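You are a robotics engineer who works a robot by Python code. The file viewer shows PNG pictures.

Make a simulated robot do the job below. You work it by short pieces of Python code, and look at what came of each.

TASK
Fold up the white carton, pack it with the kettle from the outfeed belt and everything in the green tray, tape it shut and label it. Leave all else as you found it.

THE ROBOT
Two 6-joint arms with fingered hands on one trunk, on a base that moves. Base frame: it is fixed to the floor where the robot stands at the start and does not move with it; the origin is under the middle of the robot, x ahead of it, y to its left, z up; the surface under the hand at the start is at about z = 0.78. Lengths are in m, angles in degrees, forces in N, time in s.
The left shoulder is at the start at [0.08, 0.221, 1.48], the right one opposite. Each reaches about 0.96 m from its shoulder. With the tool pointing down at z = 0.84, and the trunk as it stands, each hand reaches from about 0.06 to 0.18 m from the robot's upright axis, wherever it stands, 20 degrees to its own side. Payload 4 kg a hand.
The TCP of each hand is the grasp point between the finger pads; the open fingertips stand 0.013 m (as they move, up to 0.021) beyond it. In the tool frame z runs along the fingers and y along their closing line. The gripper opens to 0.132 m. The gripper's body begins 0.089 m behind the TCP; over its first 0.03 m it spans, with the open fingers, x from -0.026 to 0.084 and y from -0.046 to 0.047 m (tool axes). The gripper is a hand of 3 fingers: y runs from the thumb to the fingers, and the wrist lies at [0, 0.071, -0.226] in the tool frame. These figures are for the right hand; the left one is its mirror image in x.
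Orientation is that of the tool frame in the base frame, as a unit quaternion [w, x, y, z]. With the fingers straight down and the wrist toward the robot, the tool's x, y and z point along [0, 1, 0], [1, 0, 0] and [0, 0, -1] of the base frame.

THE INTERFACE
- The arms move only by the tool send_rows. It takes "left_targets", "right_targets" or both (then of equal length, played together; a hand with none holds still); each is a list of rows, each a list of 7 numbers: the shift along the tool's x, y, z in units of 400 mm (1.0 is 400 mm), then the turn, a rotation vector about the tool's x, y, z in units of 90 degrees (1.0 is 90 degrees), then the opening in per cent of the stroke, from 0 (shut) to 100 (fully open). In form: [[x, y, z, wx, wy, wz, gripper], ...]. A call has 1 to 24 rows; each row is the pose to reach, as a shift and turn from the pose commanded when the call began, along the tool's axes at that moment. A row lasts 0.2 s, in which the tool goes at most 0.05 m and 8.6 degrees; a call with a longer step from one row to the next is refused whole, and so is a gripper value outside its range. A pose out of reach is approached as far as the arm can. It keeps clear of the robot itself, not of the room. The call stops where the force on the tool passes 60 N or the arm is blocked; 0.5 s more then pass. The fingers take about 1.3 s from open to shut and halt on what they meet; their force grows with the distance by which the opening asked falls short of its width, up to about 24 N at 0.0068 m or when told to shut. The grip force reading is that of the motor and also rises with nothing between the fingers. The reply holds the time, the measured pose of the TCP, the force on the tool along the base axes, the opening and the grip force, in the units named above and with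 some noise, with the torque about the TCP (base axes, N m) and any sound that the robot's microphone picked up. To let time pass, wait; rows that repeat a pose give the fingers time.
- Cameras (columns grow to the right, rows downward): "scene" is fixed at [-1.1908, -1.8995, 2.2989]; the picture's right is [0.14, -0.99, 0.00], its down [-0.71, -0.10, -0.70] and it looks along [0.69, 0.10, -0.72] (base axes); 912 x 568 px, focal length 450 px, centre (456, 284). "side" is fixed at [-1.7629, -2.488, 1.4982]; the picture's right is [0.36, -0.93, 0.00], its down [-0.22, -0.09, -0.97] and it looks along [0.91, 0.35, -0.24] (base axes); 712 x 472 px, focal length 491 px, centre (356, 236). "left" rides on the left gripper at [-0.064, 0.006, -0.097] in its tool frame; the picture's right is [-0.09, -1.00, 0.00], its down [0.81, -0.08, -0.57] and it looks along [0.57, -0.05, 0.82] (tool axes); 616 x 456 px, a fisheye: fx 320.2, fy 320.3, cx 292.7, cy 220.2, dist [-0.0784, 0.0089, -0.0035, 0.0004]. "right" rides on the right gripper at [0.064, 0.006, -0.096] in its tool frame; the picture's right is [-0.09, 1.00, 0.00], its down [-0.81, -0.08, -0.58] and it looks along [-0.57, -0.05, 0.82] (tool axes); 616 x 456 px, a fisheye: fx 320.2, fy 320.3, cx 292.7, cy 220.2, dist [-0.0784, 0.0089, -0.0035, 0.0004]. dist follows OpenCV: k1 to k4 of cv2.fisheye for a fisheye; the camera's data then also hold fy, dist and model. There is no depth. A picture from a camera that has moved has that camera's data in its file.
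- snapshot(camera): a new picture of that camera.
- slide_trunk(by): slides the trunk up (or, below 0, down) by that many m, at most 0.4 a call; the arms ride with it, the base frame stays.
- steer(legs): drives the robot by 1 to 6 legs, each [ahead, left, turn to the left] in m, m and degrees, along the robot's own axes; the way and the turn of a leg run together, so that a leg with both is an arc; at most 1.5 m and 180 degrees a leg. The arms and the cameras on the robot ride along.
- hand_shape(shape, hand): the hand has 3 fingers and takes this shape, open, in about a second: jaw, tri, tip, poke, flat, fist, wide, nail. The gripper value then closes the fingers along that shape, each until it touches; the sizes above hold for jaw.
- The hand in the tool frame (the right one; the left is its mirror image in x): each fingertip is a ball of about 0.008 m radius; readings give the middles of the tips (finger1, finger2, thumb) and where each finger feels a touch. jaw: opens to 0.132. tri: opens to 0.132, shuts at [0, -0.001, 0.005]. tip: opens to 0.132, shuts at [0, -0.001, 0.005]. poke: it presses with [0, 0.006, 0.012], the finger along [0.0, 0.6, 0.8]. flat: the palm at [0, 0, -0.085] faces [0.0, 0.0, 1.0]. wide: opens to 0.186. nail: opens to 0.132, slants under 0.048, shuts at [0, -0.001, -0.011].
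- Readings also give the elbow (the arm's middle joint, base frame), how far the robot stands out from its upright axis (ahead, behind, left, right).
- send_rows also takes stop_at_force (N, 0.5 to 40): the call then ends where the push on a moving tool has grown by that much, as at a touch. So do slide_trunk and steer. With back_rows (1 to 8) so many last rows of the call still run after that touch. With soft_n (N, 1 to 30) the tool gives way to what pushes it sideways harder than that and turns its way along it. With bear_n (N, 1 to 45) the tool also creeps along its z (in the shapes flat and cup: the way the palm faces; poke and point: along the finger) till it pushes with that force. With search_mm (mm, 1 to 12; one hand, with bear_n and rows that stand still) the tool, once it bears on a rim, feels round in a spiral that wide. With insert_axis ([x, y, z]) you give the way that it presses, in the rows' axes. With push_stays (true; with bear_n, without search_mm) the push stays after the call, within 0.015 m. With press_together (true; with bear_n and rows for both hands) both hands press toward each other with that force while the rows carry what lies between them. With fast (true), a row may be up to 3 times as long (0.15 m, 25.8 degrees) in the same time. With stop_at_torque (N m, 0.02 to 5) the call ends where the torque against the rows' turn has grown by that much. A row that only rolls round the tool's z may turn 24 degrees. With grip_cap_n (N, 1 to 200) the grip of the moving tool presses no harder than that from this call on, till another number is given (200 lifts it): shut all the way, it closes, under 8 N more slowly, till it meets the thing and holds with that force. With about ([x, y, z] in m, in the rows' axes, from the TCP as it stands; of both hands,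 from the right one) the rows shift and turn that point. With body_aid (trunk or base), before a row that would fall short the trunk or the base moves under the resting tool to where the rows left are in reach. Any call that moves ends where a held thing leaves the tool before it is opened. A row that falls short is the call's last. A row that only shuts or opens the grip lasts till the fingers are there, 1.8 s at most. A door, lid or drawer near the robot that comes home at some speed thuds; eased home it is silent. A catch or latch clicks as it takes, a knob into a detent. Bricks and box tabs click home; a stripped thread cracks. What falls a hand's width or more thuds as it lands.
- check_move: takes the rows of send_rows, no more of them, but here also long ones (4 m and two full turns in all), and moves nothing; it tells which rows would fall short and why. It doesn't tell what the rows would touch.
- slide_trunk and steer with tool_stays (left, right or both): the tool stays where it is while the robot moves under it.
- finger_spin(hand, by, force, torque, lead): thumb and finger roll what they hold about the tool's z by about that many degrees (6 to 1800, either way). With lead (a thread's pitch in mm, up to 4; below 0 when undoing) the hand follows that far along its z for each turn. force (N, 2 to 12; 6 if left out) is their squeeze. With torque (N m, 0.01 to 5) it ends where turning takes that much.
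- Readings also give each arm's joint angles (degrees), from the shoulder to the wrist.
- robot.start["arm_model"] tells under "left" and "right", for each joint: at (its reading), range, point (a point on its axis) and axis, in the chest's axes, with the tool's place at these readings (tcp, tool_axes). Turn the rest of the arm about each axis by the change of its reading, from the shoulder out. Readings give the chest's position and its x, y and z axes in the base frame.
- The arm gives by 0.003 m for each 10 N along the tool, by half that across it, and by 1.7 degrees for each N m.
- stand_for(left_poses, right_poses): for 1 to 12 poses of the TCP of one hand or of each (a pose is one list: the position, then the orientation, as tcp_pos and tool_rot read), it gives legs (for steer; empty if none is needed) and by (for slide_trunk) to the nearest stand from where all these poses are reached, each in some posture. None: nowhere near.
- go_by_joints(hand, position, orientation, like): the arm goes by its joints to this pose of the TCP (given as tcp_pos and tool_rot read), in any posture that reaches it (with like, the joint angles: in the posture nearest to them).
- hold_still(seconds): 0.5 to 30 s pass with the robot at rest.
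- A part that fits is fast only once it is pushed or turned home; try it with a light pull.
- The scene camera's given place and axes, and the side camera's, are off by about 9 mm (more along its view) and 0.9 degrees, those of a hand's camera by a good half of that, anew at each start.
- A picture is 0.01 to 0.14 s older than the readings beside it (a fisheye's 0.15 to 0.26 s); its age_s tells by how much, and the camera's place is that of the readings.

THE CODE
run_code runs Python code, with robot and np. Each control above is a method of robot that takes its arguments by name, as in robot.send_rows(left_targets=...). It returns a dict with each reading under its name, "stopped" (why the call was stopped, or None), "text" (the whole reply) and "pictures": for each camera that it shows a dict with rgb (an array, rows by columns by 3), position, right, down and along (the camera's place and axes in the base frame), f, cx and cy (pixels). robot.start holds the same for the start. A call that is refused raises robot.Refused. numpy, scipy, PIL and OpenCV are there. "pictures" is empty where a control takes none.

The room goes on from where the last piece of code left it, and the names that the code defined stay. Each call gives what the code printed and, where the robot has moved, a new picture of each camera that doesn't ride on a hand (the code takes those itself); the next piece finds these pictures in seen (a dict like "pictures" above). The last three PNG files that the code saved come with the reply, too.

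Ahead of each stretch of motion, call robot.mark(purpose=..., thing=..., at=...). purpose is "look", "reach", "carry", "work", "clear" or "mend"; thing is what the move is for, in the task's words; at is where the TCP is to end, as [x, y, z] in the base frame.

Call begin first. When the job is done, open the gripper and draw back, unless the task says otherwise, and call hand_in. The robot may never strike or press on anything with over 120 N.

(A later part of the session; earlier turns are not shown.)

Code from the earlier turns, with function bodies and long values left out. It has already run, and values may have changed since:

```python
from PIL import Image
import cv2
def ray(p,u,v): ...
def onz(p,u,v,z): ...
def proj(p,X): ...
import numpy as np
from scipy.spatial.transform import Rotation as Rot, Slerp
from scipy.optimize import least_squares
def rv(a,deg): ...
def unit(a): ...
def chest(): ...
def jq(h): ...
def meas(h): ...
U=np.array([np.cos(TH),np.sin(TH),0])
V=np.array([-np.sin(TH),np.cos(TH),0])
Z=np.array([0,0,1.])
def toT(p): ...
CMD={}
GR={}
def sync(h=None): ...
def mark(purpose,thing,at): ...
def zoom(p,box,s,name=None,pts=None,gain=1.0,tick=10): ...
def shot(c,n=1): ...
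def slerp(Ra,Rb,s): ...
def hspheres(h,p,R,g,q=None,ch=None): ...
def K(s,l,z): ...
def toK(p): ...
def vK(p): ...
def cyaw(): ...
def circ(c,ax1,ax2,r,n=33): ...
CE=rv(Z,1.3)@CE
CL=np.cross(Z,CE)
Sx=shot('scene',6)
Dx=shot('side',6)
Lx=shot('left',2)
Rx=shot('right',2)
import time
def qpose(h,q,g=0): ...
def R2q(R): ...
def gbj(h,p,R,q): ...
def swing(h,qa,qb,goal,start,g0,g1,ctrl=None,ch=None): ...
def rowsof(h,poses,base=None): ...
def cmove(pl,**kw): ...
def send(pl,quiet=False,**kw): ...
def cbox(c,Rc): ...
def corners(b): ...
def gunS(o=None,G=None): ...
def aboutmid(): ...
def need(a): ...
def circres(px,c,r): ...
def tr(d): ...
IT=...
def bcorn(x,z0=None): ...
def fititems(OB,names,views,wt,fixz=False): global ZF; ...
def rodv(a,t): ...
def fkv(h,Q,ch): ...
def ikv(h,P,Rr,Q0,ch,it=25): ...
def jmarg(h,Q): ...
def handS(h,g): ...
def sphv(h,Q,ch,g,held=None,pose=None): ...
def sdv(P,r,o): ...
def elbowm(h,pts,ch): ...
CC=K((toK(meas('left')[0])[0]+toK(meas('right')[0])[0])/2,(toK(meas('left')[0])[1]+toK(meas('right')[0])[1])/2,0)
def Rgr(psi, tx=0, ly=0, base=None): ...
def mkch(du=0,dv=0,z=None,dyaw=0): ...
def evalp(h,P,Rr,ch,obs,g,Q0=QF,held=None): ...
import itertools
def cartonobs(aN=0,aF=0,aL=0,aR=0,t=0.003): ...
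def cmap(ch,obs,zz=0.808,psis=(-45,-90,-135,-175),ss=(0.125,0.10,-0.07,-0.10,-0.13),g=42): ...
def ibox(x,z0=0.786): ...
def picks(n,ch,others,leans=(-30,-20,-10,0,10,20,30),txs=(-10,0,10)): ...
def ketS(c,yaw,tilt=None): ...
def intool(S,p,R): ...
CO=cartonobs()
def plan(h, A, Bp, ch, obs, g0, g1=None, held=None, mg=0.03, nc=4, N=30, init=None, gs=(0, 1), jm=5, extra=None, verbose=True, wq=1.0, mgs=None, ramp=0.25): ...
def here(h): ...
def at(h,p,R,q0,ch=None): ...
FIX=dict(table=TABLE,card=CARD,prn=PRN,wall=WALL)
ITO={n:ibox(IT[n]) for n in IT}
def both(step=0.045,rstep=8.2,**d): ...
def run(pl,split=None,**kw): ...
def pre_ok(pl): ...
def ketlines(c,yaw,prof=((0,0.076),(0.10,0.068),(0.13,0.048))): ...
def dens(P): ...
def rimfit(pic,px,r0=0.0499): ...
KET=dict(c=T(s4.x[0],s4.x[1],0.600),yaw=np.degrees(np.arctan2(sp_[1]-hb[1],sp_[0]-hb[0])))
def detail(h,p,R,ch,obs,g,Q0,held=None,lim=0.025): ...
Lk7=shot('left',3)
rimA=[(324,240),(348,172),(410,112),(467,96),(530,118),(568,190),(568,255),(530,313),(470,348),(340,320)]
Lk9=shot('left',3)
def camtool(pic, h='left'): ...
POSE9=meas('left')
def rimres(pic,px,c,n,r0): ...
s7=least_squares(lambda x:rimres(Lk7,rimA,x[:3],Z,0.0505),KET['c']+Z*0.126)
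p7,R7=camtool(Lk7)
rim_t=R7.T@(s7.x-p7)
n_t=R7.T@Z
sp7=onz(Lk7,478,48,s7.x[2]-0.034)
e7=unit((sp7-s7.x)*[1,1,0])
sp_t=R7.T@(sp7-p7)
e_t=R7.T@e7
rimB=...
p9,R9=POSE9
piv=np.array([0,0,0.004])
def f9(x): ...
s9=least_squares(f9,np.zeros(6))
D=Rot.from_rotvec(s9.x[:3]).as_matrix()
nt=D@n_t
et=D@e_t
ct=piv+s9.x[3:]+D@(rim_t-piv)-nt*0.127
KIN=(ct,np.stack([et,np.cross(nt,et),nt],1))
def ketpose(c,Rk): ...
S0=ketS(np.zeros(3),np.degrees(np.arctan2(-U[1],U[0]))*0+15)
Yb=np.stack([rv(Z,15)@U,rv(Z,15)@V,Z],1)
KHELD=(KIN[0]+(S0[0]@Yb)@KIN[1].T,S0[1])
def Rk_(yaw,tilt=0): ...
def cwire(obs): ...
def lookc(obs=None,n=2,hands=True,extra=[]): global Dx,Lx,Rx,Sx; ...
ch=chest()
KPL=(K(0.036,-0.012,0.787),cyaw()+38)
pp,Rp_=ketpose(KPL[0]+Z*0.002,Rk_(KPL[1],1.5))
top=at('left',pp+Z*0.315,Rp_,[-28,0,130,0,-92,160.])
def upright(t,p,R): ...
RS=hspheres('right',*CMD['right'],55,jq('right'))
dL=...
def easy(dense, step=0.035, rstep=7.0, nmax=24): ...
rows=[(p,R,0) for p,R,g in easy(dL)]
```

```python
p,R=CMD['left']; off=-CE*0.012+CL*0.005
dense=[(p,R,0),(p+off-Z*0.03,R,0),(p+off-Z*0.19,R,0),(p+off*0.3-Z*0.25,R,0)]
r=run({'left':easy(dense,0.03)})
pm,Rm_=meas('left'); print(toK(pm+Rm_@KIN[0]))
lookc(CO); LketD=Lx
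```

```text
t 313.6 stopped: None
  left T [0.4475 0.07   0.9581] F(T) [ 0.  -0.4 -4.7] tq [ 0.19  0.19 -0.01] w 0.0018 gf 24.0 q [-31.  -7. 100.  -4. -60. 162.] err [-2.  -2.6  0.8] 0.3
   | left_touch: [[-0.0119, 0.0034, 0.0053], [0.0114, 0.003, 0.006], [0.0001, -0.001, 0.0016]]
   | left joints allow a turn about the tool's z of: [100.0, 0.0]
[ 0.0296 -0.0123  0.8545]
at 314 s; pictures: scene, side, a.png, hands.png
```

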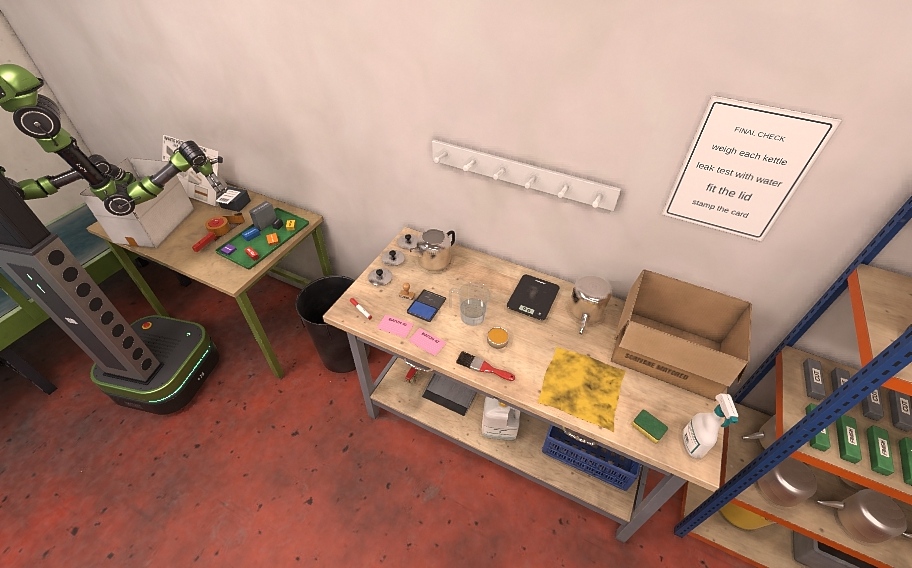

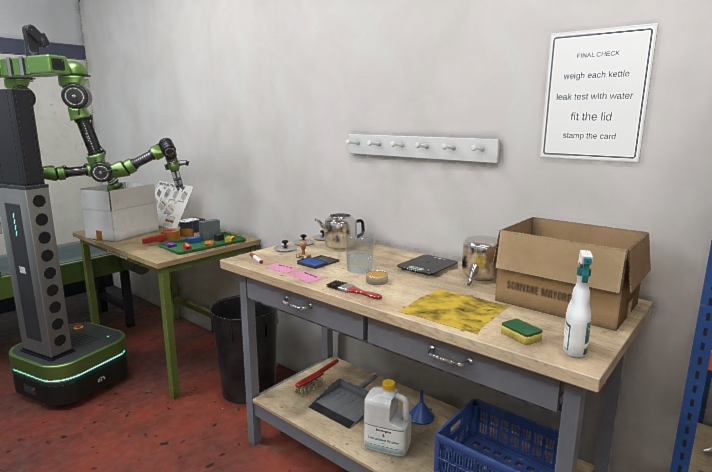

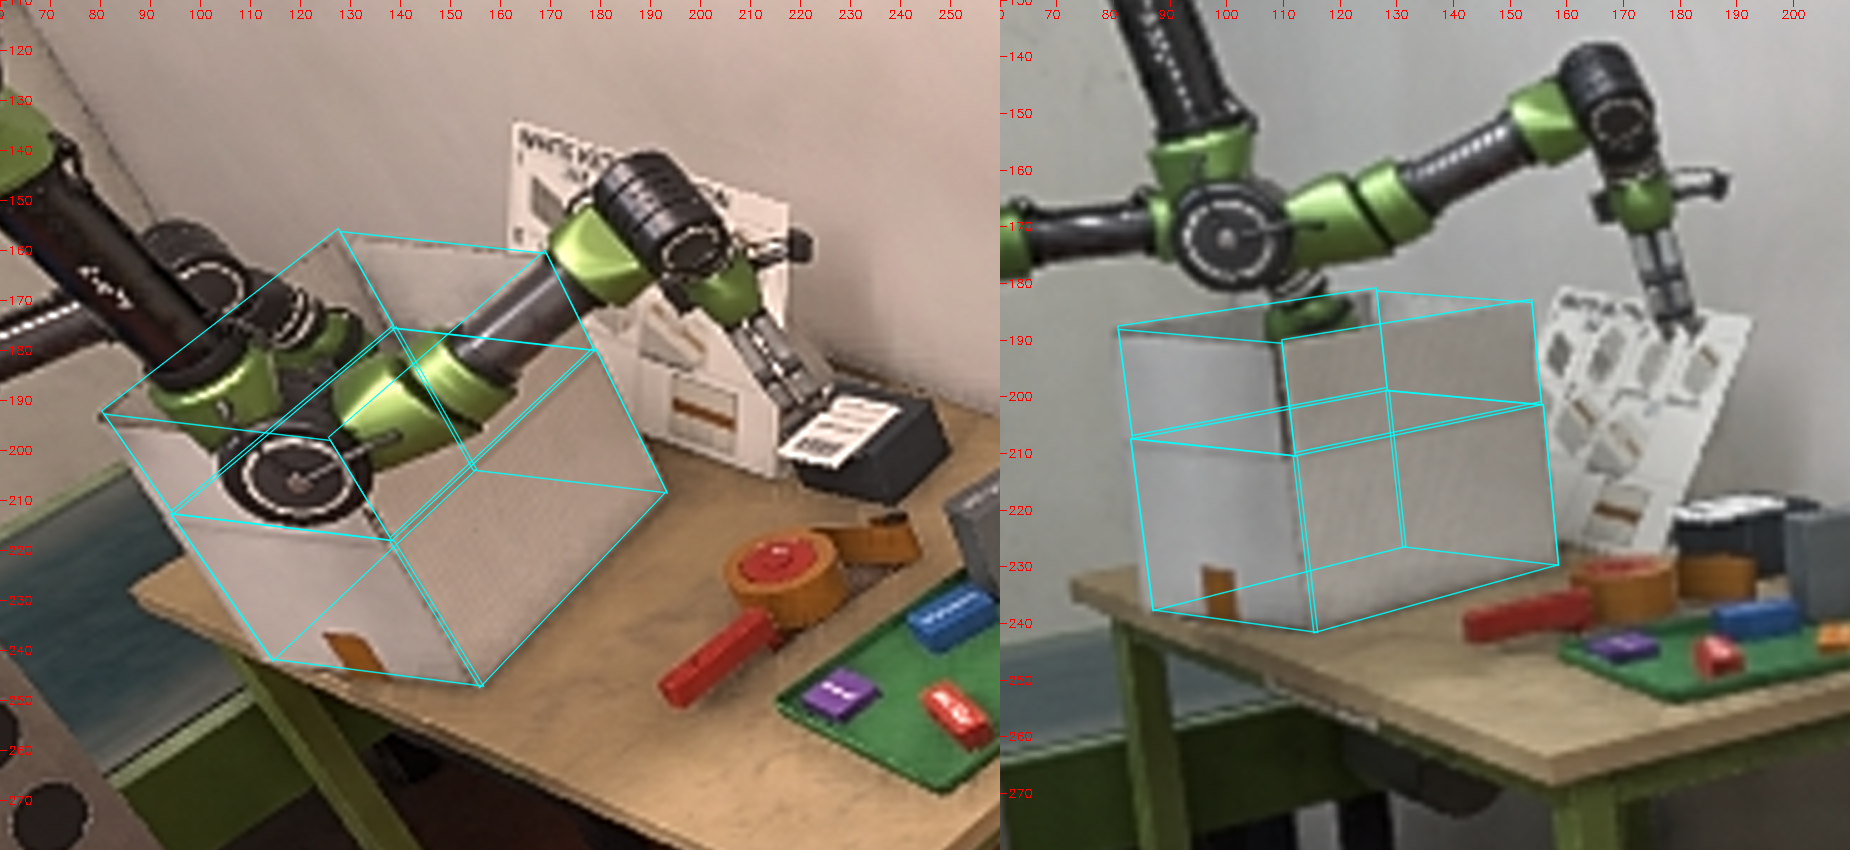

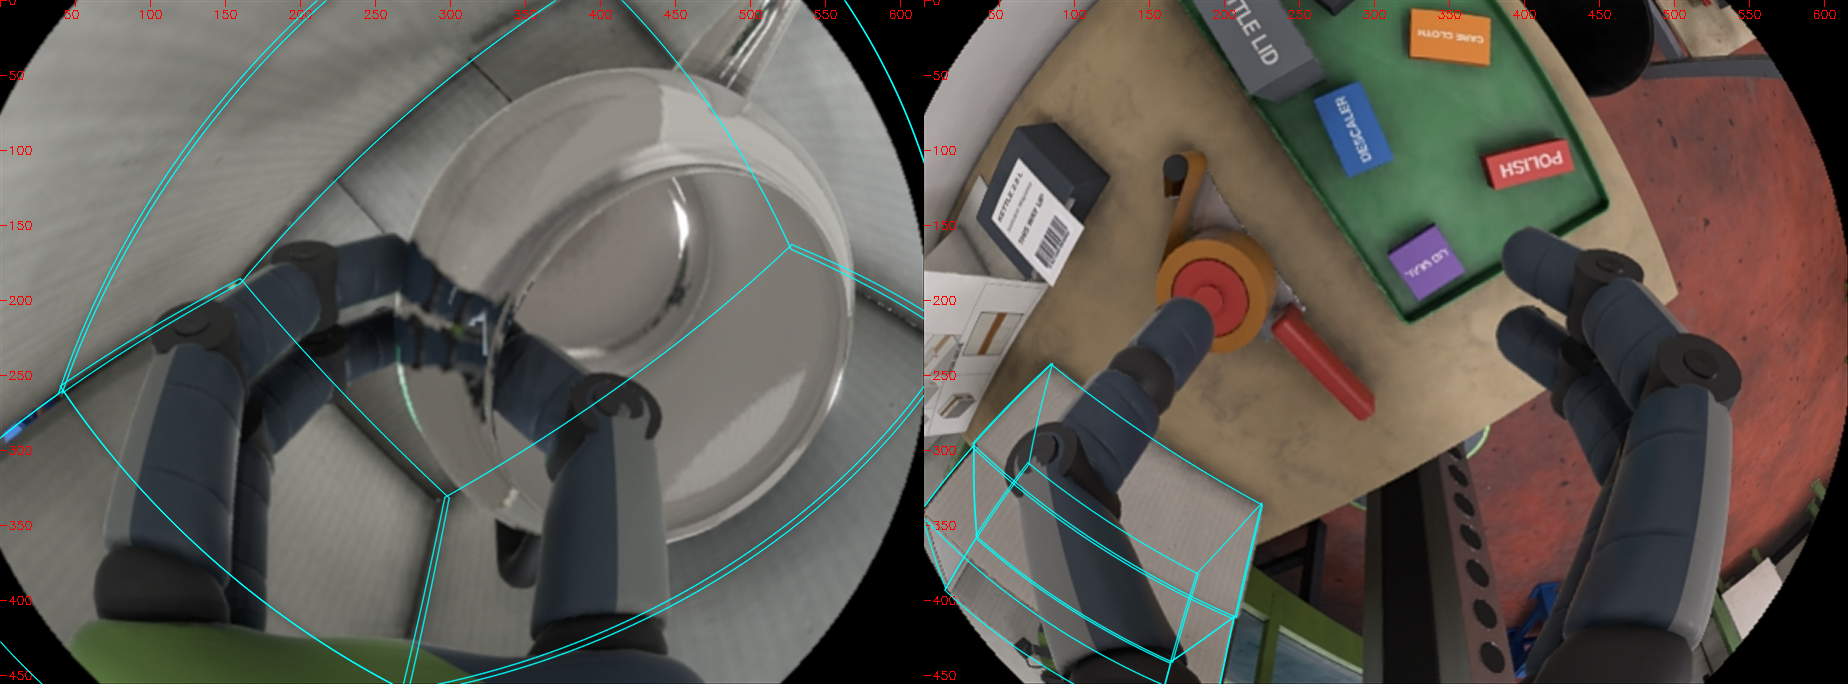

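```python
p,R=CMD['left']
rows=[(p+CE*0.006*min(1,z/0.025)-Z*z,R,0) for z in (0.012,0.024,0.036,0.046,0.054,0.060,0.065,0.069,0.072)]
r=send({'left':rows},stop_at_force=7); print(r.get('heard'))
pm,Rm_=meas('left'); print(toK(pm+Rm_@KIN[0]))
lookc(CO); LketE=Lx
```

```text
t 316.6 stopped: stopped in row 7 (left hand): the force on the tool changed by as much as was asked; the commanded pose now lies on the row's line, as far along as the tool got
  left T [0.4558 0.0717 0.9058] F(T) [-0.2 -0.1 -2. ] tq [ 0.01  0.09 -0.02] w 0.0017 gf 24.3 q [-30.  -5.  89.  -4. -51. 162.] err [0. 0. 0.] 0.0
   | left_touch: [[-0.0119, 0.0028, 0.0039], [0.0109, 0.0016, 0.0055], [-0.0002, -0.001, 0.0025]]
   | left joints allow a turn about the tool's z of: [130.0, 0.0]
   | stopped in row 7 (left hand): the force on the tool changed by as much as was asked; the commanded pose now lies on the row's line, as far along as the tool got
None
[ 0.038  -0.0133  0.8026]
at 317 s; pictures: scene, side, a.png, hands.png
```

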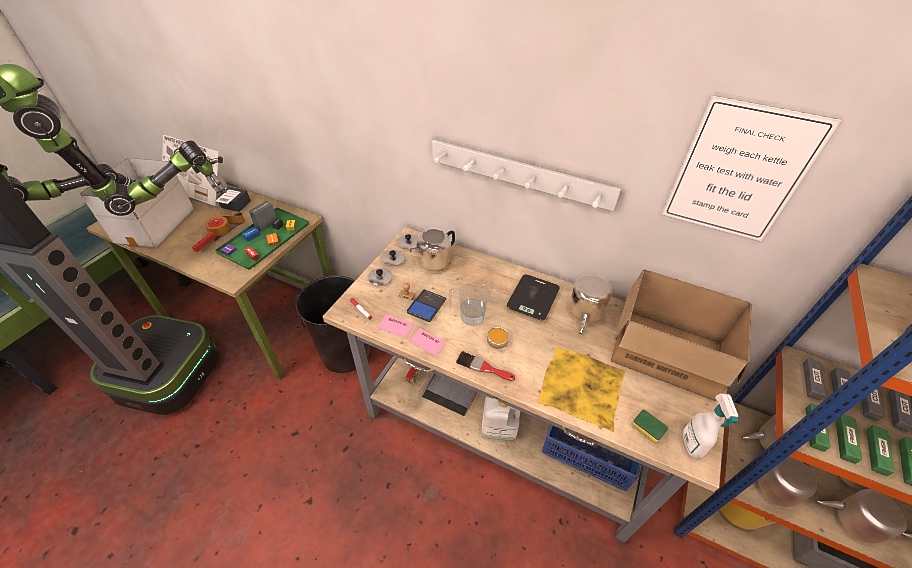

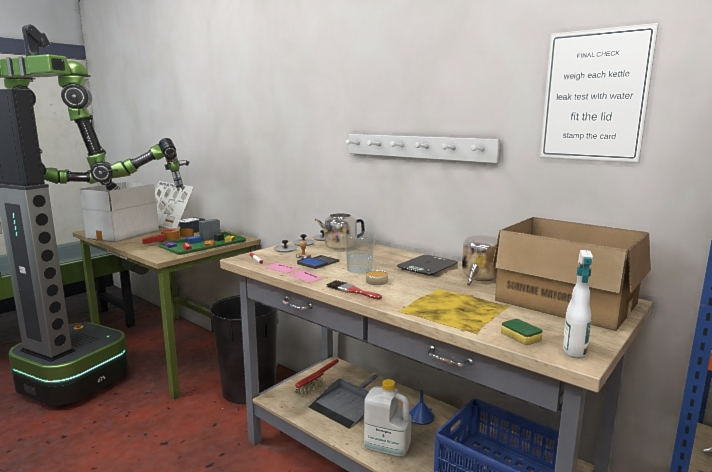

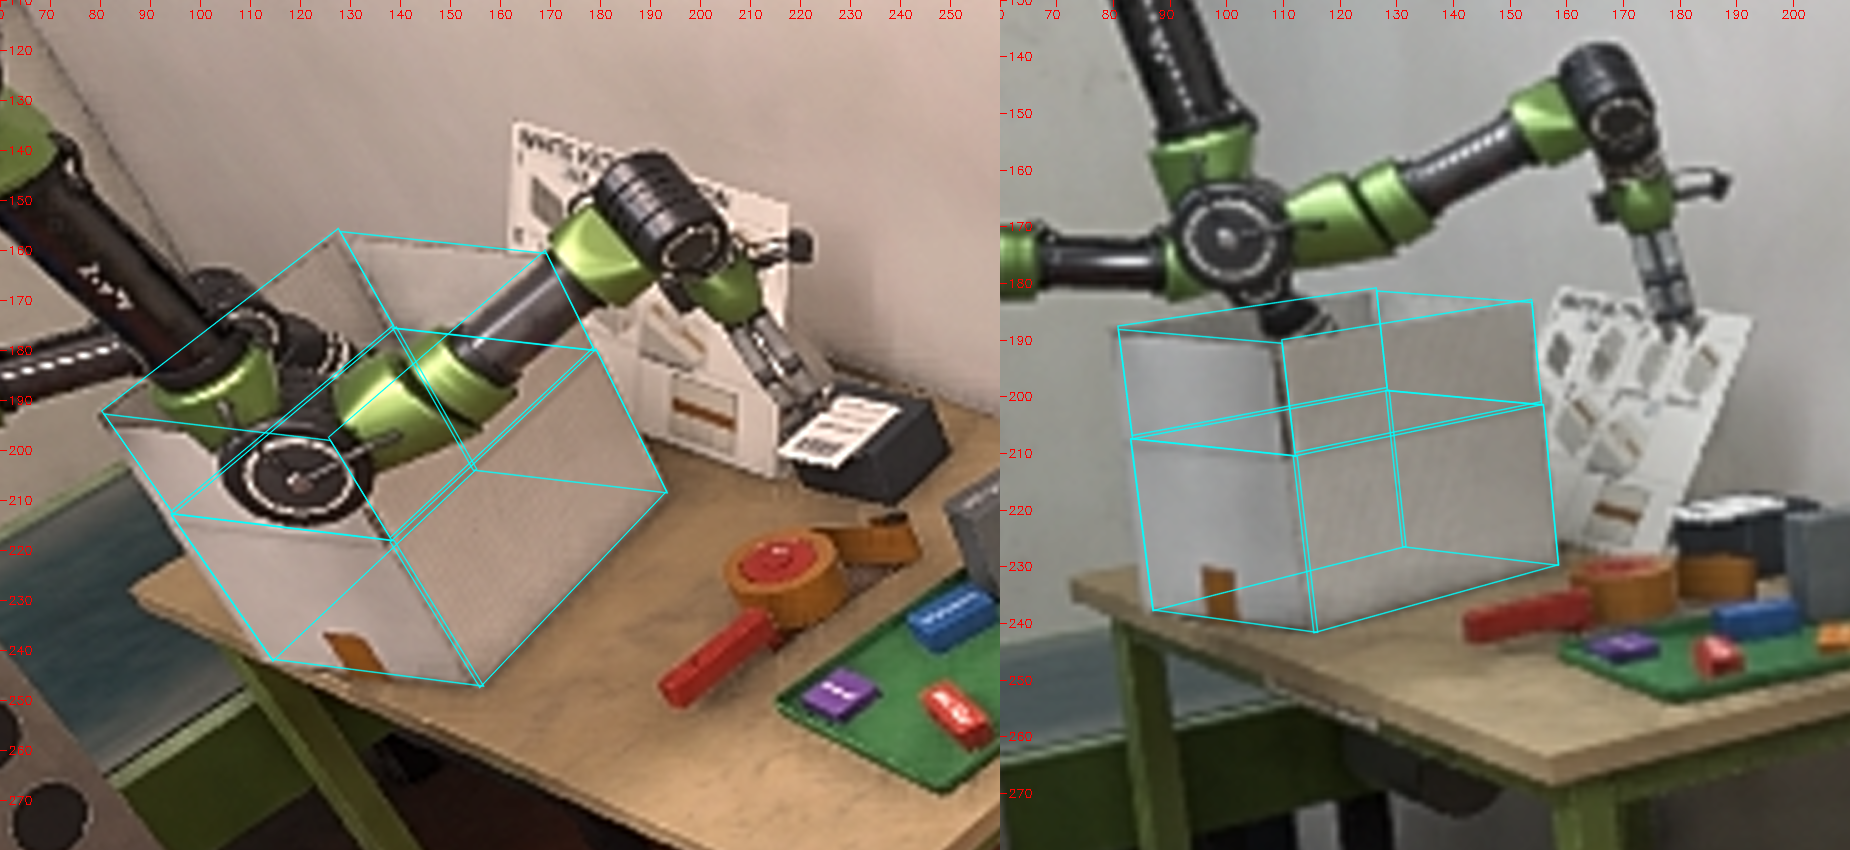

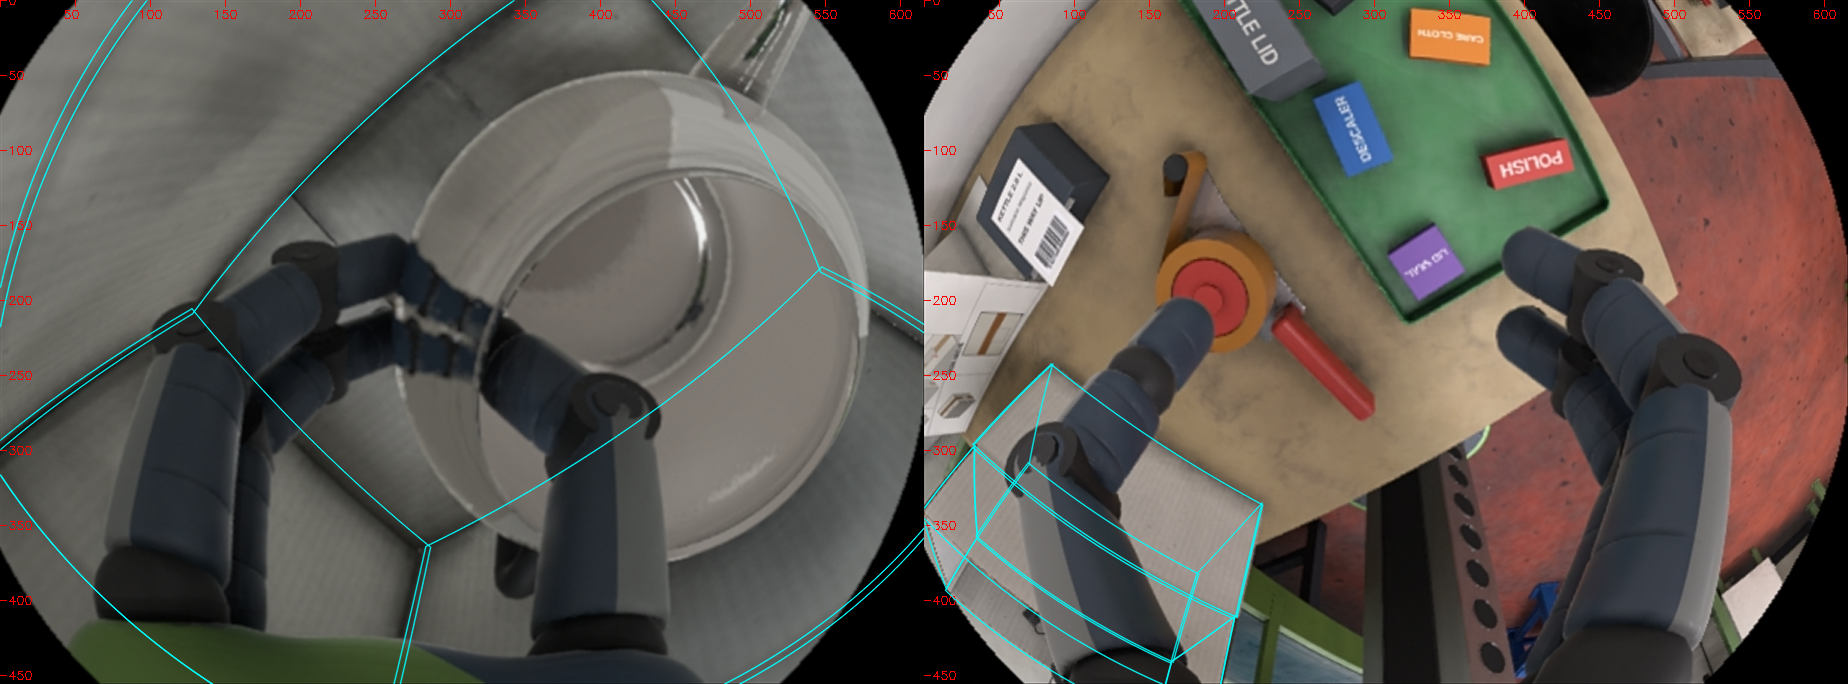

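```python
sync('left'); p,R=CMD['left']; yh=unit(R[:,1]*[1,1,0])
mark('clear','kettle',p+Z*0.25)
rows=[(p-Z*0.003,R,0),(p-Z*0.003,R,16),(p-Z*0.001-yh*0.008,R,27),(p+Z*0.008-yh*0.014,R,30),(p+Z*0.03-yh*0.014,R,30),(p+Z*0.06-yh*0.012,R,30),(p+Z*0.10-yh*0.008,R,30),(p+Z*0.14,R,30),(p+Z*0.18+yh*0.005,R,30),(p+Z*0.21+yh*0.01,R,30)]
Q,err=ikv('left',np.array([x[0] for x in rows]),np.array([x[1] for x in rows]),jq('left'),chest()); S,r_,_=sphv('left',Q,chest(),[x[2]*0.186/0.132 for x in rows],pose=(np.array([x[0] for x in rows]),np.array([x[1] for x in rows])))
print(np.min([sdv(S,r_,o).min(1) for o in CO.values()],0).round(3),jmarg('left',Q).min(0).round())
r=send({'left':rows}); print(r.get('heard'))
lookc(CO); LketF=Lx
```

```text
[0.024 0.024 0.027 0.03  0.03  0.029 0.026 0.022 0.028 0.042] [ 77.  62.  21. 160.  29.  10.]
t 320.7 stopped: None
  left T [0.4466 0.0766 1.1152] F(T) [-0.4 -0.   0.8] tq [0.03 0.02 0.  ] w 0.0556 gf 0.1 q [-30.  -3. 123.  -3. -86. 159.] err [-0.8 -0.6 -0.6] 0.4
   | left joints allow a turn about the tool's z of: [60.0, -10.0]
None
at 321 s; pictures: scene, side, a.png, hands.png
```

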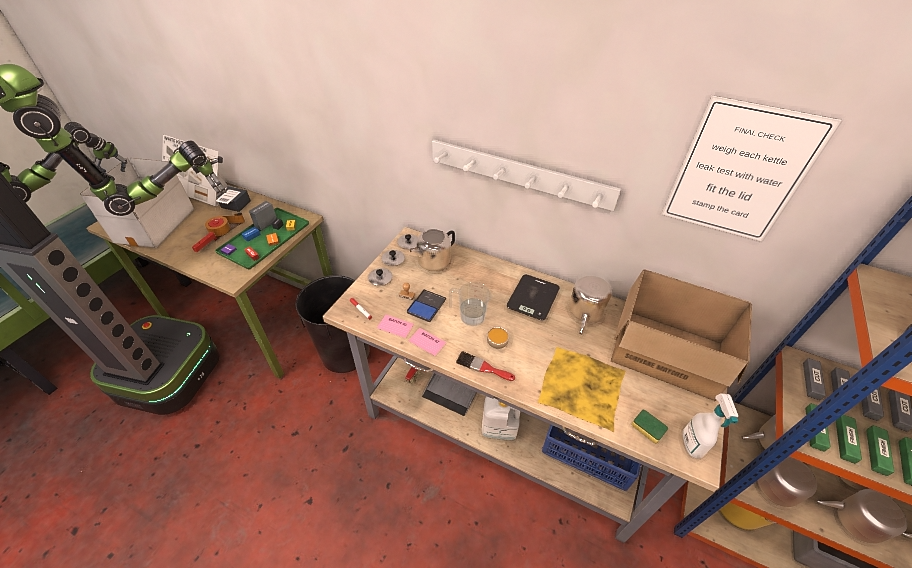

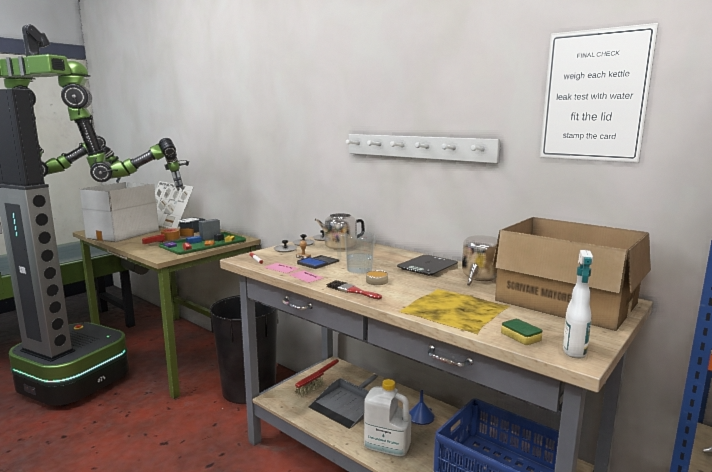

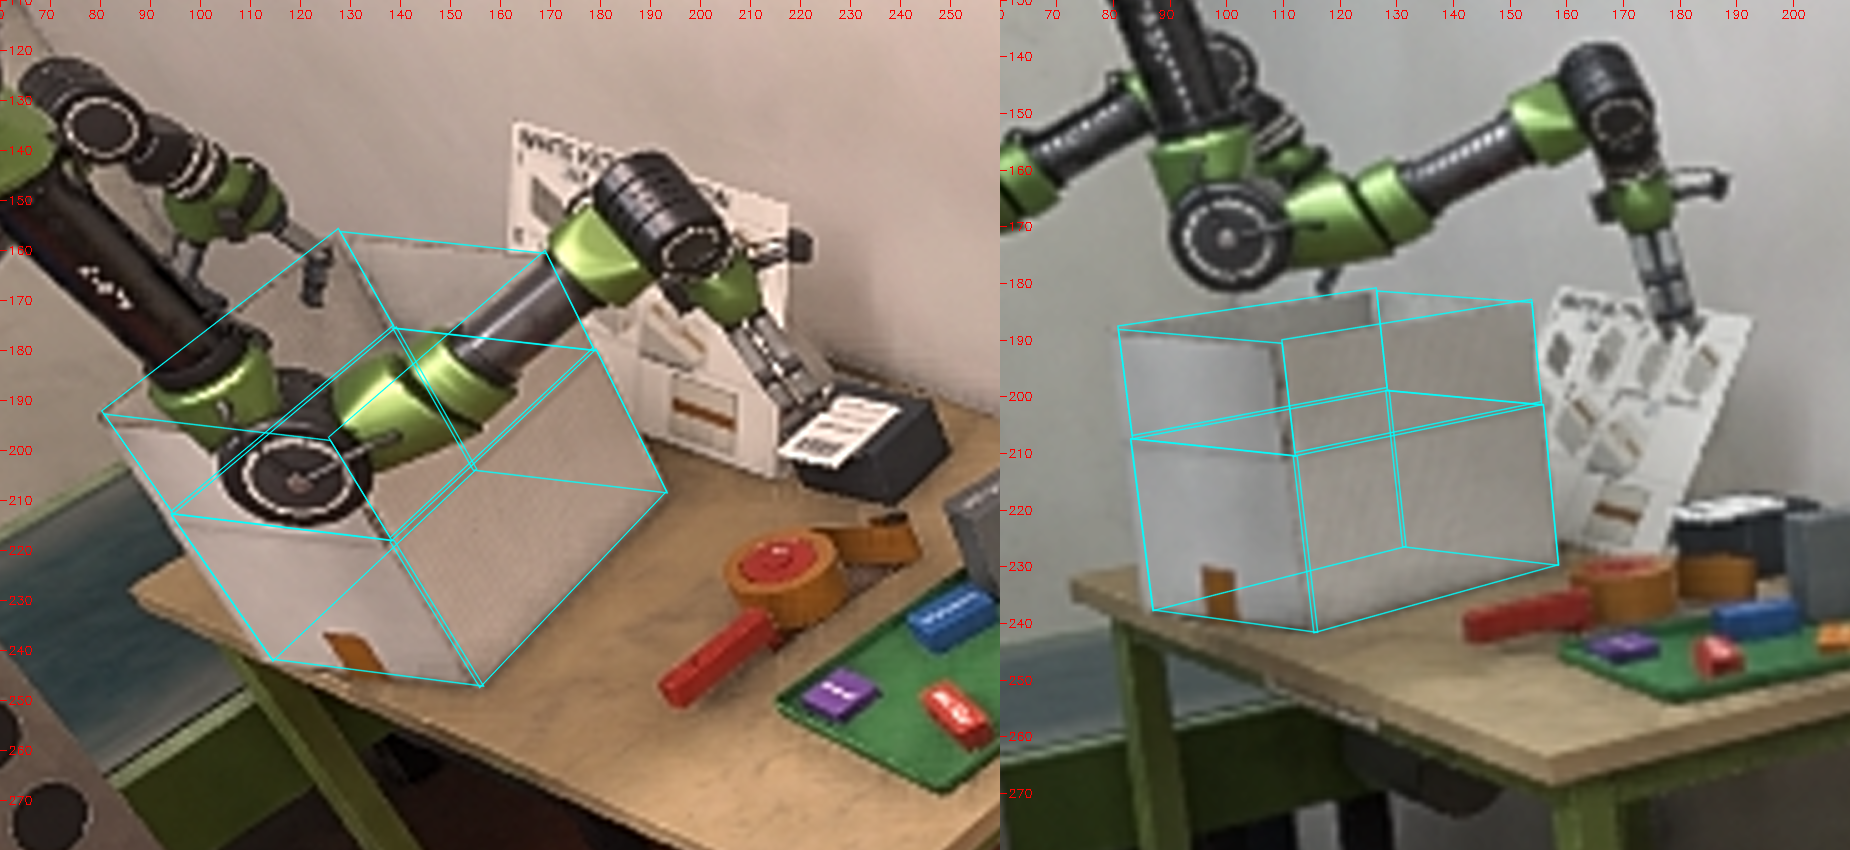

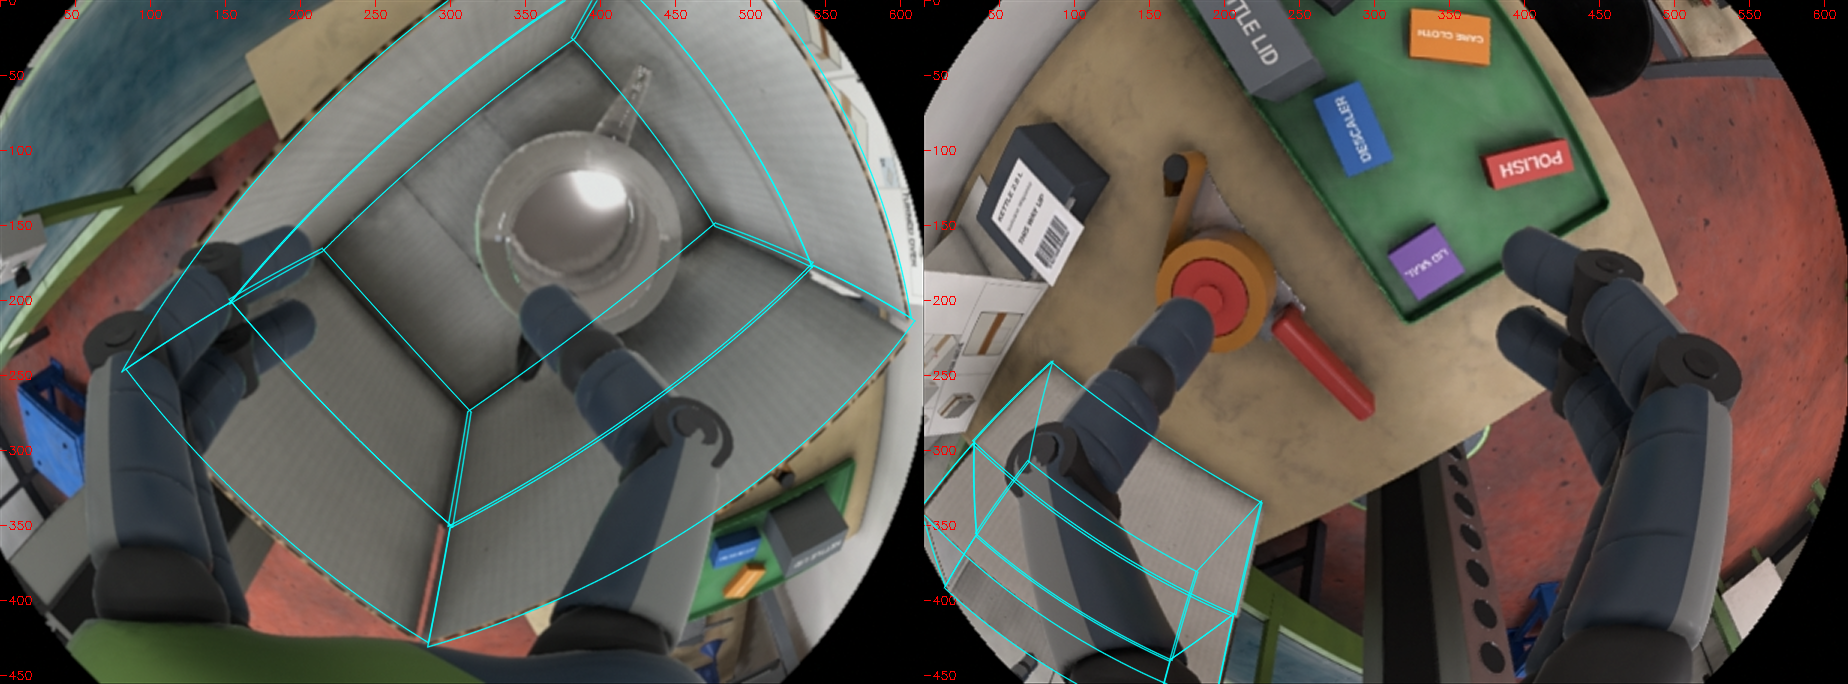

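```python
def topK(pic,z,s0=-0.19,s1=0.19,l0=-0.14,l1=0.14,res=0.00042,gain=1.3):
    ss=np.arange(s1,s0,-res); ll=np.arange(l1,l0,-res); P=CC*[1,1,0]+ss[:,None,None]*CE+ll[None,:,None]*CL+Z*z
    d=P-np.array(pic['position']); x,y,zc=d@np.array(pic['right']),d@np.array(pic['down']),d@np.array(pic['along'])
    if pic.get('dist') is not None:
        rr=np.hypot(x,y); th=np.arctan2(rr,zc); k=pic['dist']; td=th*(1+k[0]*th**2+k[1]*th**4+k[2]*th**6+k[3]*th**8); mx=pic['cx']+pic['f']*td*x/rr; my=pic['cy']+pic.get('fy',pic['f'])*td*y/rr; mx[th>1.35]=-9
    else: mx=pic['cx']+pic['f']*x/zc; my=pic['cy']+pic['f']*y/zc
    im=cv2.remap(np.clip(pic['rgb']*gain,0,255).astype(np.uint8),mx.astype(np.float32),my.astype(np.float32),cv2.INTER_CUBIC)
    for s in np.arange(-0.3,0.301,0.05):
        i=int((s1-s)/res)
        if 0<=i<im.shape[0]: im[i,::3]=(255,0,0); cv2.putText(im,'%.2f'%s,(2,i-2),0,0.45,(255,0,0),1)
        j=int((l1-s)/res)
        if 0<=j<im.shape[1]: im[::3,j]=(255,0,0); cv2.putText(im,'%.2f'%s,(j+2,12),0,0.45,(255,0,0),1)
    return im
print(LketF.keys(),CC)
Image.fromarray(np.hstack([topK(LketF,z) for z in (0.787,0.915,1.08)])).save('a.png')
```

```text
dict_keys(['position', 'right', 'down', 'along', 'f', 'cx', 'cy', 'fy', 'dist', 'model', 'age_s', 'rgb']) [ 0.4641 -0.0863  0.    ]
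at 321 s; pictures: none, as the robot has not moved
```

```python
im=np.hstack([topK(LketF,z) for z in (0.787,0.915)]); print(im.shape)
Image.fromarray(im).save('b.png')
import os; print(os.getcwd())
```

```text
(905, 1334, 3)
/workdir/runs/start0
at 321 s; pictures: b.png
```

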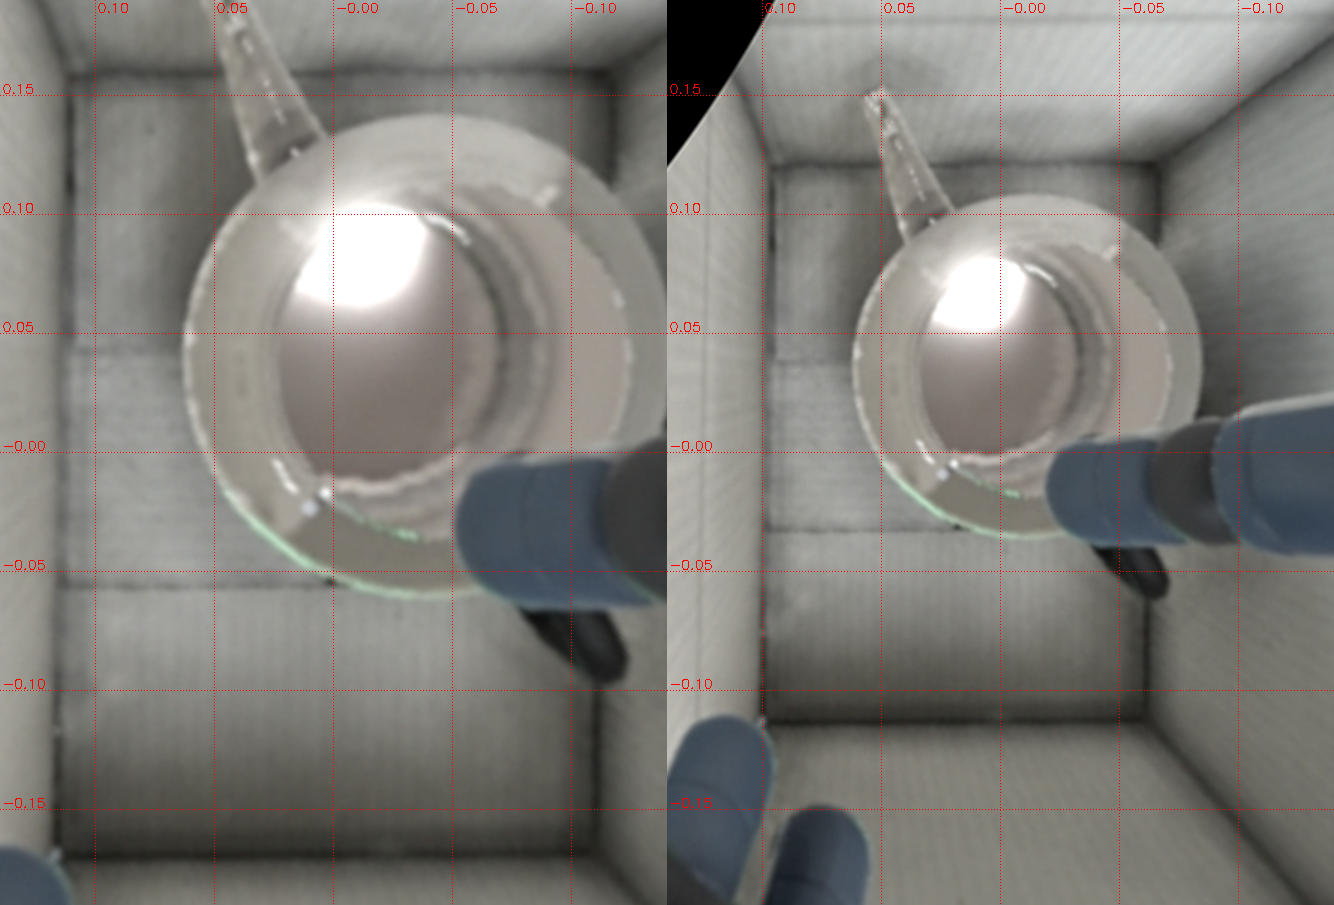

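```python
CC=K(-0.003,0.0,0); CO=cartonobs(-2,-1,-2,0)
KIC=dict(c=K(0.039,-0.012,0.800),yaw=cyaw()+30); KS=ketS(KIC['c'],KIC['yaw'])
CK=dict(CO,ket=KS)
chN=chest(); print(toT(chN[0]))
def lowest(ch,s_,l_,g,psis=(-110,-90,-70),txs=(10,20,28),lys=(-12,0,12,22),zs=(0.825,0.835,0.845,0.855,0.865,0.88),need=0.010,obs=None):
    C=list(itertools.product(psis,txs,lys)); Rr=np.array([Rgr(a,b,c,CE) for a,b,c in C])
    for z in zs:
        d,Q=evalp('right',np.tile(K(s_,l_,z),(len(C),1)),Rr,ch,obs or CK,g,Q0=np.array([-35,10,70,-130,70,-70.])); i=int(np.argmax(d))
        if d[i]>=need: return z,round(float(d[i]),3),C[i]
    return None
t0=time.time()
for du,dv,dy in ((0.10,-0.12,0),(0.14,-0.16,0),(0.14,-0.10,0),(0.18,-0.12,0),(0.18,-0.18,0),(0.12,-0.20,0),(0.20,-0.22,0)):
    ch=mkch(du,dv); ok=[]
    for n in IT:
        pk=picks(n,ch,[m for m in IT if m!='lid'],leans=(-20,-10,0,10,20),txs=(0,10)); by={}
        for x in pk: by.setdefault(x[0],[]).append((x[2],int(jmarg('right',x[4]).min())))
        ok.append(n[:3]+str({k:max(v,key=lambda c:min(c[1],12)-0.3*abs(c[0][0])-0.2*abs(c[0][1])) for k,v in by.items()}).replace(' ',''))
    print((du,dv),' '.join(ok))
    print('    ',[lowest(ch,s_,l_,g) for s_,l_,g in ((-0.13,0,65),(-0.13,0,45),(-0.08,0,55),(-0.115,-0.028,45),(-0.115,0.025,45))])
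print(time.time()-t0)
```

```text
[ 0.0345 -0.0679  1.5818]
(0.1, -0.12) yel{} ora{-131:((0,-10),19)} blu{-197:((0,10),10),-107:((0,0),24)} red{-111:((0,0),16)} pur{-185:((0,20),36),-95:((0,0),17)} lid{-191:((0,20),19),-101:((0,0),18)} bla{-174:((0,-10),8)}
     [(0.865, 0.01, (-90, 20, 12)), (0.865, 0.01, (-90, 20, 12)), (0.88, 0.01, (-90, 20, 12)), (0.865, 0.011, (-70, 20, 12)), (0.88, 0.01, (-110, 10, 12))]
(0.14, -0.16) yel{-150:((0,-20),12)} ora{-131:((0,0),24)} blu{-197:((0,20),30),-107:((0,0),25)} red{-111:((0,0),16)} pur{-95:((0,10),16)} lid{-191:((0,20),16),-101:((0,0),23)} bla{-174:((0,0),19),-84:((10,-20),15)}
     [(0.855, 0.01, (-90, 20, 12)), (0.855, 0.01, (-90, 20, 12)), (0.88, 0.01, (-90, 20, 12)), (0.865, 0.012, (-70, 20, 12)), None]
(0.14, -0.1) yel{} ora{-131:((0,0),14)} blu{-197:((0,10),17),-107:((0,0),22)} red{-111:((0,0),13)} pur{-185:((0,20),35),-95:((0,0),13)} lid{-191:((0,20),22),-101:((0,0),22)} bla{-174:((0,0),12),-84:((10,-20),4)}
     [(0.88, 0.01, (-90, 20, 12)), (0.88, 0.01, (-90, 20, 12)), (0.88, 0.01, (-90, 20, 12)), (0.88, 0.017, (-70, 28, 22)), None]
(0.18, -0.12) yel{-150:((0,-20),16)} ora{-131:((0,0),25)} blu{-197:((0,10),19),-107:((0,0),22)} red{-111:((0,0),11)} pur{-185:((0,20),28),-95:((0,-10),13)} lid{-191:((0,20),21),-101:((0,0),22)} bla{-174:((0,0),23),-84:((10,-20),19)}
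     [(0.88, 0.01, (-90, 20, 22)), (0.88, 0.01, (-90, 28, 22)), (0.88, 0.01, (-90, 20, 12)), (0.88, 0.017, (-70, 28, 22)), None]
(0.18, -0.18) yel{-150:((0,0),11)} ora{-131:((0,0),26)} blu{-197:((10,20),16),-107:((0,0),25)} red{-111:((0,0),14)} pur{-95:((0,20),15)} lid{-191:((0,20),15),-101:((0,0),23)} bla{-174:((0,0),16),-84:((10,-20),20)}
     [(0.845, 0.01, (-90, 20, 12)), (0.845, 0.01, (-90, 20, 12)), (0.88, 0.01, (-90, 20, 12)), (0.865, 0.012, (-70, 20, 12)), None]
(0.12, -0.2) yel{-150:((0,-20),11)} ora{-131:((0,0),26)} blu{-197:((0,20),22),-107:((0,0),26)} red{-111:((0,0),19)} pur{-95:((0,0),23)} lid{-191:((0,20),11),-101:((0,0),24)} bla{-174:((0,0),13),-84:((10,-20),14)}
     [(0.865, 0.01, (-90, 20, 12)), (0.865, 0.01, (-90, 20, 12)), None, (0.865, 0.013, (-70, 20, 12)), (0.88, 0.012, (-110, 10, 12))]
(0.2, -0.22) yel{-150:((0,0),22)} ora{-131:((0,0),27)} blu{-197:((10,20),12),-107:((0,0),26)} red{-111:((0,0),14)} pur{-95:((10,0),18)} lid{-191:((0,20),10),-101:((0,0),24)} bla{-174:((0,0),11),-84:((10,-20),21)}
     [(0.88, 0.01, (-90, 10, 12)), (0.88, 0.01, (-90, 10, 12)), None, (0.865, 0.013, (-70, 20, 12)), None]
11.992357015609741
at 321 s; pictures: none, as the robot has not moved
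```

```python
zs_=(0.803,0.812,0.822,0.835,0.85,0.865,0.88)
t0=time.time()
for nm,fl in (('R,L -40',(-2,-1,-40,-40)),('R,L -60',(-2,-1,-60,-60)),('N,R,L -50',(-50,-1,-50,-50))):
  ob=dict(cartonobs(*fl),ket=KS); print('==',nm)
  for du,dv,z in ((0.14,-0.16,1.582),(0.14,-0.22,1.53),(0.18,-0.26,1.50),(0.22,-0.26,1.53),(0.20,-0.32,1.47)):
    ch=mkch(du,dv,z)
    print((du,dv,z),[lowest(ch,s_,l_,g,psis=(-130,-110,-90,-70),txs=(0,10,20),lys=(-12,0,12,22),zs=zs_,need=0.008,obs=ob) for s_,l_,g in ((-0.128,0,60),(-0.09,0,55),(-0.115,-0.028,45),(-0.115,0.022,45))])
print(time.time()-t0)
```

```text
== R,L -40
(0.14, -0.16, 1.582) [(0.85, 0.012, (-90, 20, 12)), (0.85, 0.009, (-70, 20, 12)), (0.865, 0.013, (-70, 20, 12)), (0.835, 0.011, (-70, 10, 12))]
(0.14, -0.22, 1.53) [(0.85, 0.012, (-90, 20, 12)), (0.865, 0.013, (-70, 20, 12)), (0.865, 0.013, (-70, 20, 12)), (0.835, 0.009, (-70, 0, 12))]
(0.18, -0.26, 1.5) [(0.865, 0.012, (-90, 10, 12)), (0.88, 0.013, (-90, 10, 12)), (0.865, 0.013, (-70, 20, 12)), (0.85, 0.011, (-70, 0, 12))]
(0.22, -0.26, 1.53) [(0.85, 0.012, (-90, 10, 12)), (0.88, 0.013, (-90, 10, 12)), (0.865, 0.013, (-70, 20, 12)), (0.835, 0.011, (-70, 0, 0))]
(0.2, -0.32, 1.47) [(0.85, 0.012, (-90, 10, 12)), (0.88, 0.013, (-90, 10, 12)), (0.865, 0.012, (-90, 10, 12)), (0.865, 0.013, (-90, 0, 12))]
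== R,L -60
(0.14, -0.16, 1.582) [(0.85, 0.012, (-90, 20, 12)), (0.85, 0.009, (-70, 20, 12)), (0.865, 0.013, (-70, 20, 12)), (0.835, 0.011, (-70, 10, 12))]
(0.14, -0.22, 1.53) [(0.85, 0.012, (-90, 20, 12)), (0.865, 0.013, (-70, 20, 12)), (0.865, 0.013, (-70, 20, 12)), (0.835, 0.009, (-70, 0, 12))]
(0.18, -0.26, 1.5) [(0.85, 0.012, (-90, 10, 12)), (0.88, 0.013, (-90, 10, 12)), (0.865, 0.013, (-70, 20, 12)), (0.835, 0.009, (-70, 0, 12))]
(0.22, -0.26, 1.53) [(0.85, 0.012, (-90, 10, 12)), (0.88, 0.013, (-90, 10, 12)), (0.865, 0.013, (-70, 20, 12)), (0.812, 0.011, (-70, 0, 0))]
(0.2, -0.32, 1.47) [(0.85, 0.012, (-90, 10, 12)), (0.88, 0.013, (-90, 10, 12)), (0.865, 0.012, (-90, 10, 12)), (0.835, 0.01, (-70, 0, 0))]
== N,R,L -50
(0.14, -0.16, 1.582) [(0.85, 0.012, (-90, 20, 12)), (0.85, 0.009, (-70, 20, 12)), (0.835, 0.009, (-90, 0, 0)), (0.803, 0.011, (-70, 0, 0))]
(0.14, -0.22, 1.53) [(0.85, 0.012, (-90, 20, 12)), (0.865, 0.013, (-70, 20, 12)), (0.85, 0.009, (-90, 0, 0)), (0.803, 0.008, (-70, 0, 0))]
(0.18, -0.26, 1.5) [(0.85, 0.012, (-90, 10, 12)), (0.88, 0.013, (-90, 10, 12)), (0.865, 0.013, (-70, 20, 12)), (0.835, 0.009, (-70, 0, 12))]
(0.22, -0.26, 1.53) [(0.85, 0.012, (-90, 10, 12)), (0.88, 0.013, (-90, 10, 12)), (0.865, 0.013, (-70, 20, 12)), (0.812, 0.011, (-70, 0, 0))]
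(0.2, -0.32, 1.47) [(0.85, 0.012, (-90, 10, 12)), (0.88, 0.013, (-90, 10, 12)), (0.865, 0.012, (-90, 10, 12)), (0.835, 0.011, (-70, 0, 0))]
14.344463109970093
at 321 s; pictures: none, as the robot has not moved
```

```python
t0=time.time()
zs_=(0.815,0.825,0.835,0.845,0.855,0.865,0.88)
for du,dv in ((0.18,-0.18),(0.15,-0.18),(0.21,-0.19)):
    ch=mkch(du,dv); print((du,dv))
    for s_ in (-0.135,-0.12,-0.10,-0.085):
        print('  ',s_,[lowest(ch,s_,l_,48,psis=(-90,-75,-60,-45,-30),txs=(5,13,21,28),lys=(-6,3,10,17,24),zs=zs_,need=0.009) for l_ in (0.02,0.0,-0.02)])
print(time.time()-t0)
```

```text
(0.18, -0.18)
   -0.135 [None, None, None]
   -0.12 [(0.845, 0.011, (-75, 13, 10)), (0.845, 0.017, (-75, 21, 10)), (0.855, 0.011, (-75, 21, 10))]
   -0.1 [(0.835, 0.011, (-60, 13, 3)), (0.855, 0.018, (-75, 21, 10)), (0.88, 0.01, (-75, 28, 17))]
   -0.085 [(0.835, 0.01, (-75, 13, 3)), (0.845, 0.009, (-60, 21, 3)), None]
(0.15, -0.18)
   -0.135 [None, None, None]
   -0.12 [(0.845, 0.011, (-75, 13, 10)), (0.855, 0.017, (-75, 21, 10)), (0.845, 0.01, (-75, 21, 10))]
   -0.1 [(0.835, 0.011, (-75, 13, 3)), (0.855, 0.009, (-60, 13, 10)), None]
   -0.085 [(0.845, 0.012, (-75, 13, 3)), (0.845, 0.009, (-60, 21, 3)), None]
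(0.21, -0.19)
   -0.135 [None, None, None]
   -0.12 [(0.845, 0.011, (-75, 13, 10)), (0.855, 0.017, (-75, 21, 10)), (0.855, 0.012, (-75, 21, 10))]
   -0.1 [(0.845, 0.016, (-60, 13, 3)), (0.855, 0.009, (-60, 13, 10)), None]
   -0.085 [(0.845, 0.012, (-75, 13, 3)), (0.865, 0.013, (-75, 21, 10)), None]
17.294007062911987
at 321 s; pictures: none, as the robot has not moved
```

```python
GS={'left':0.132/0.186,'right':1.0}
_rowsof=rowsof
def rowsof(h,poses,base=None): return _rowsof(h,[(p,R,g*GS[h]) for p,R,g in poses],base)
GR['left']=42.3
sync('left'); sync('right'); ch=chest()
qp=np.array([58,-10,118,40,-85,85.]); p,R,pts,_=fkv('left',qp,ch); print(toT(p[0]),toT(-R[0][:,2]),elbowm('left',pts,ch))
ch2=mkch(0.17,-0.18); S,r_,_=sphv('left',qp,ch2,20); print(toT(fkv('left',qp,ch2)[0][0]),{k:round(float(sdv(S,r_,o).min()),3) for k,o in dict(CO,**FIX).items()})
dL=plan('left',here('left'),(p[0],R[0],qp),ch,dict(CO,**FIX),42.3,15,mg=0.04)
rows=easy(dL,0.045,8)
# sweep of both arms during the drive
for f in (0.25,0.5,0.75,1):
    c_=mkch(0.17*f,-0.18*f)
    print(f,[round(min(float(sdv(*sphv(h,q,c_,50)[:2],o).min()) for o in dict(CO,**FIX,lid=ITO['lid']).values()),3) for h,q in (('left',qp),('right',jq('right')))])
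```

```text
[0.2836 0.5129 1.0723] [-0.1551 -0.396   0.9051] [0.0312]
[0.4536 0.3329 1.0723] {'cN': 0.179, 'cF': 0.196, 'cL': 0.182, 'cR': 0.211, 'fN': 0.067, 'fF': 0.146, 'fL': 0.083, 'fR': 0.116, 'table': 0.275, 'card': 0.358, 'prn': 0.516, 'wall': 0.413}
 plan left rows 11 len 0.48 jm [ 49.  51.   9. 124.  25.  13.] elb 0.01 {'fL': 0.039} cost 0.05
0.25 [0.14, 0.208]
0.5 [0.102, 0.206]
0.75 [0.08, 0.192]
1 [0.067, 0.149]
at 321 s; pictures: none, as the robot has not moved
```

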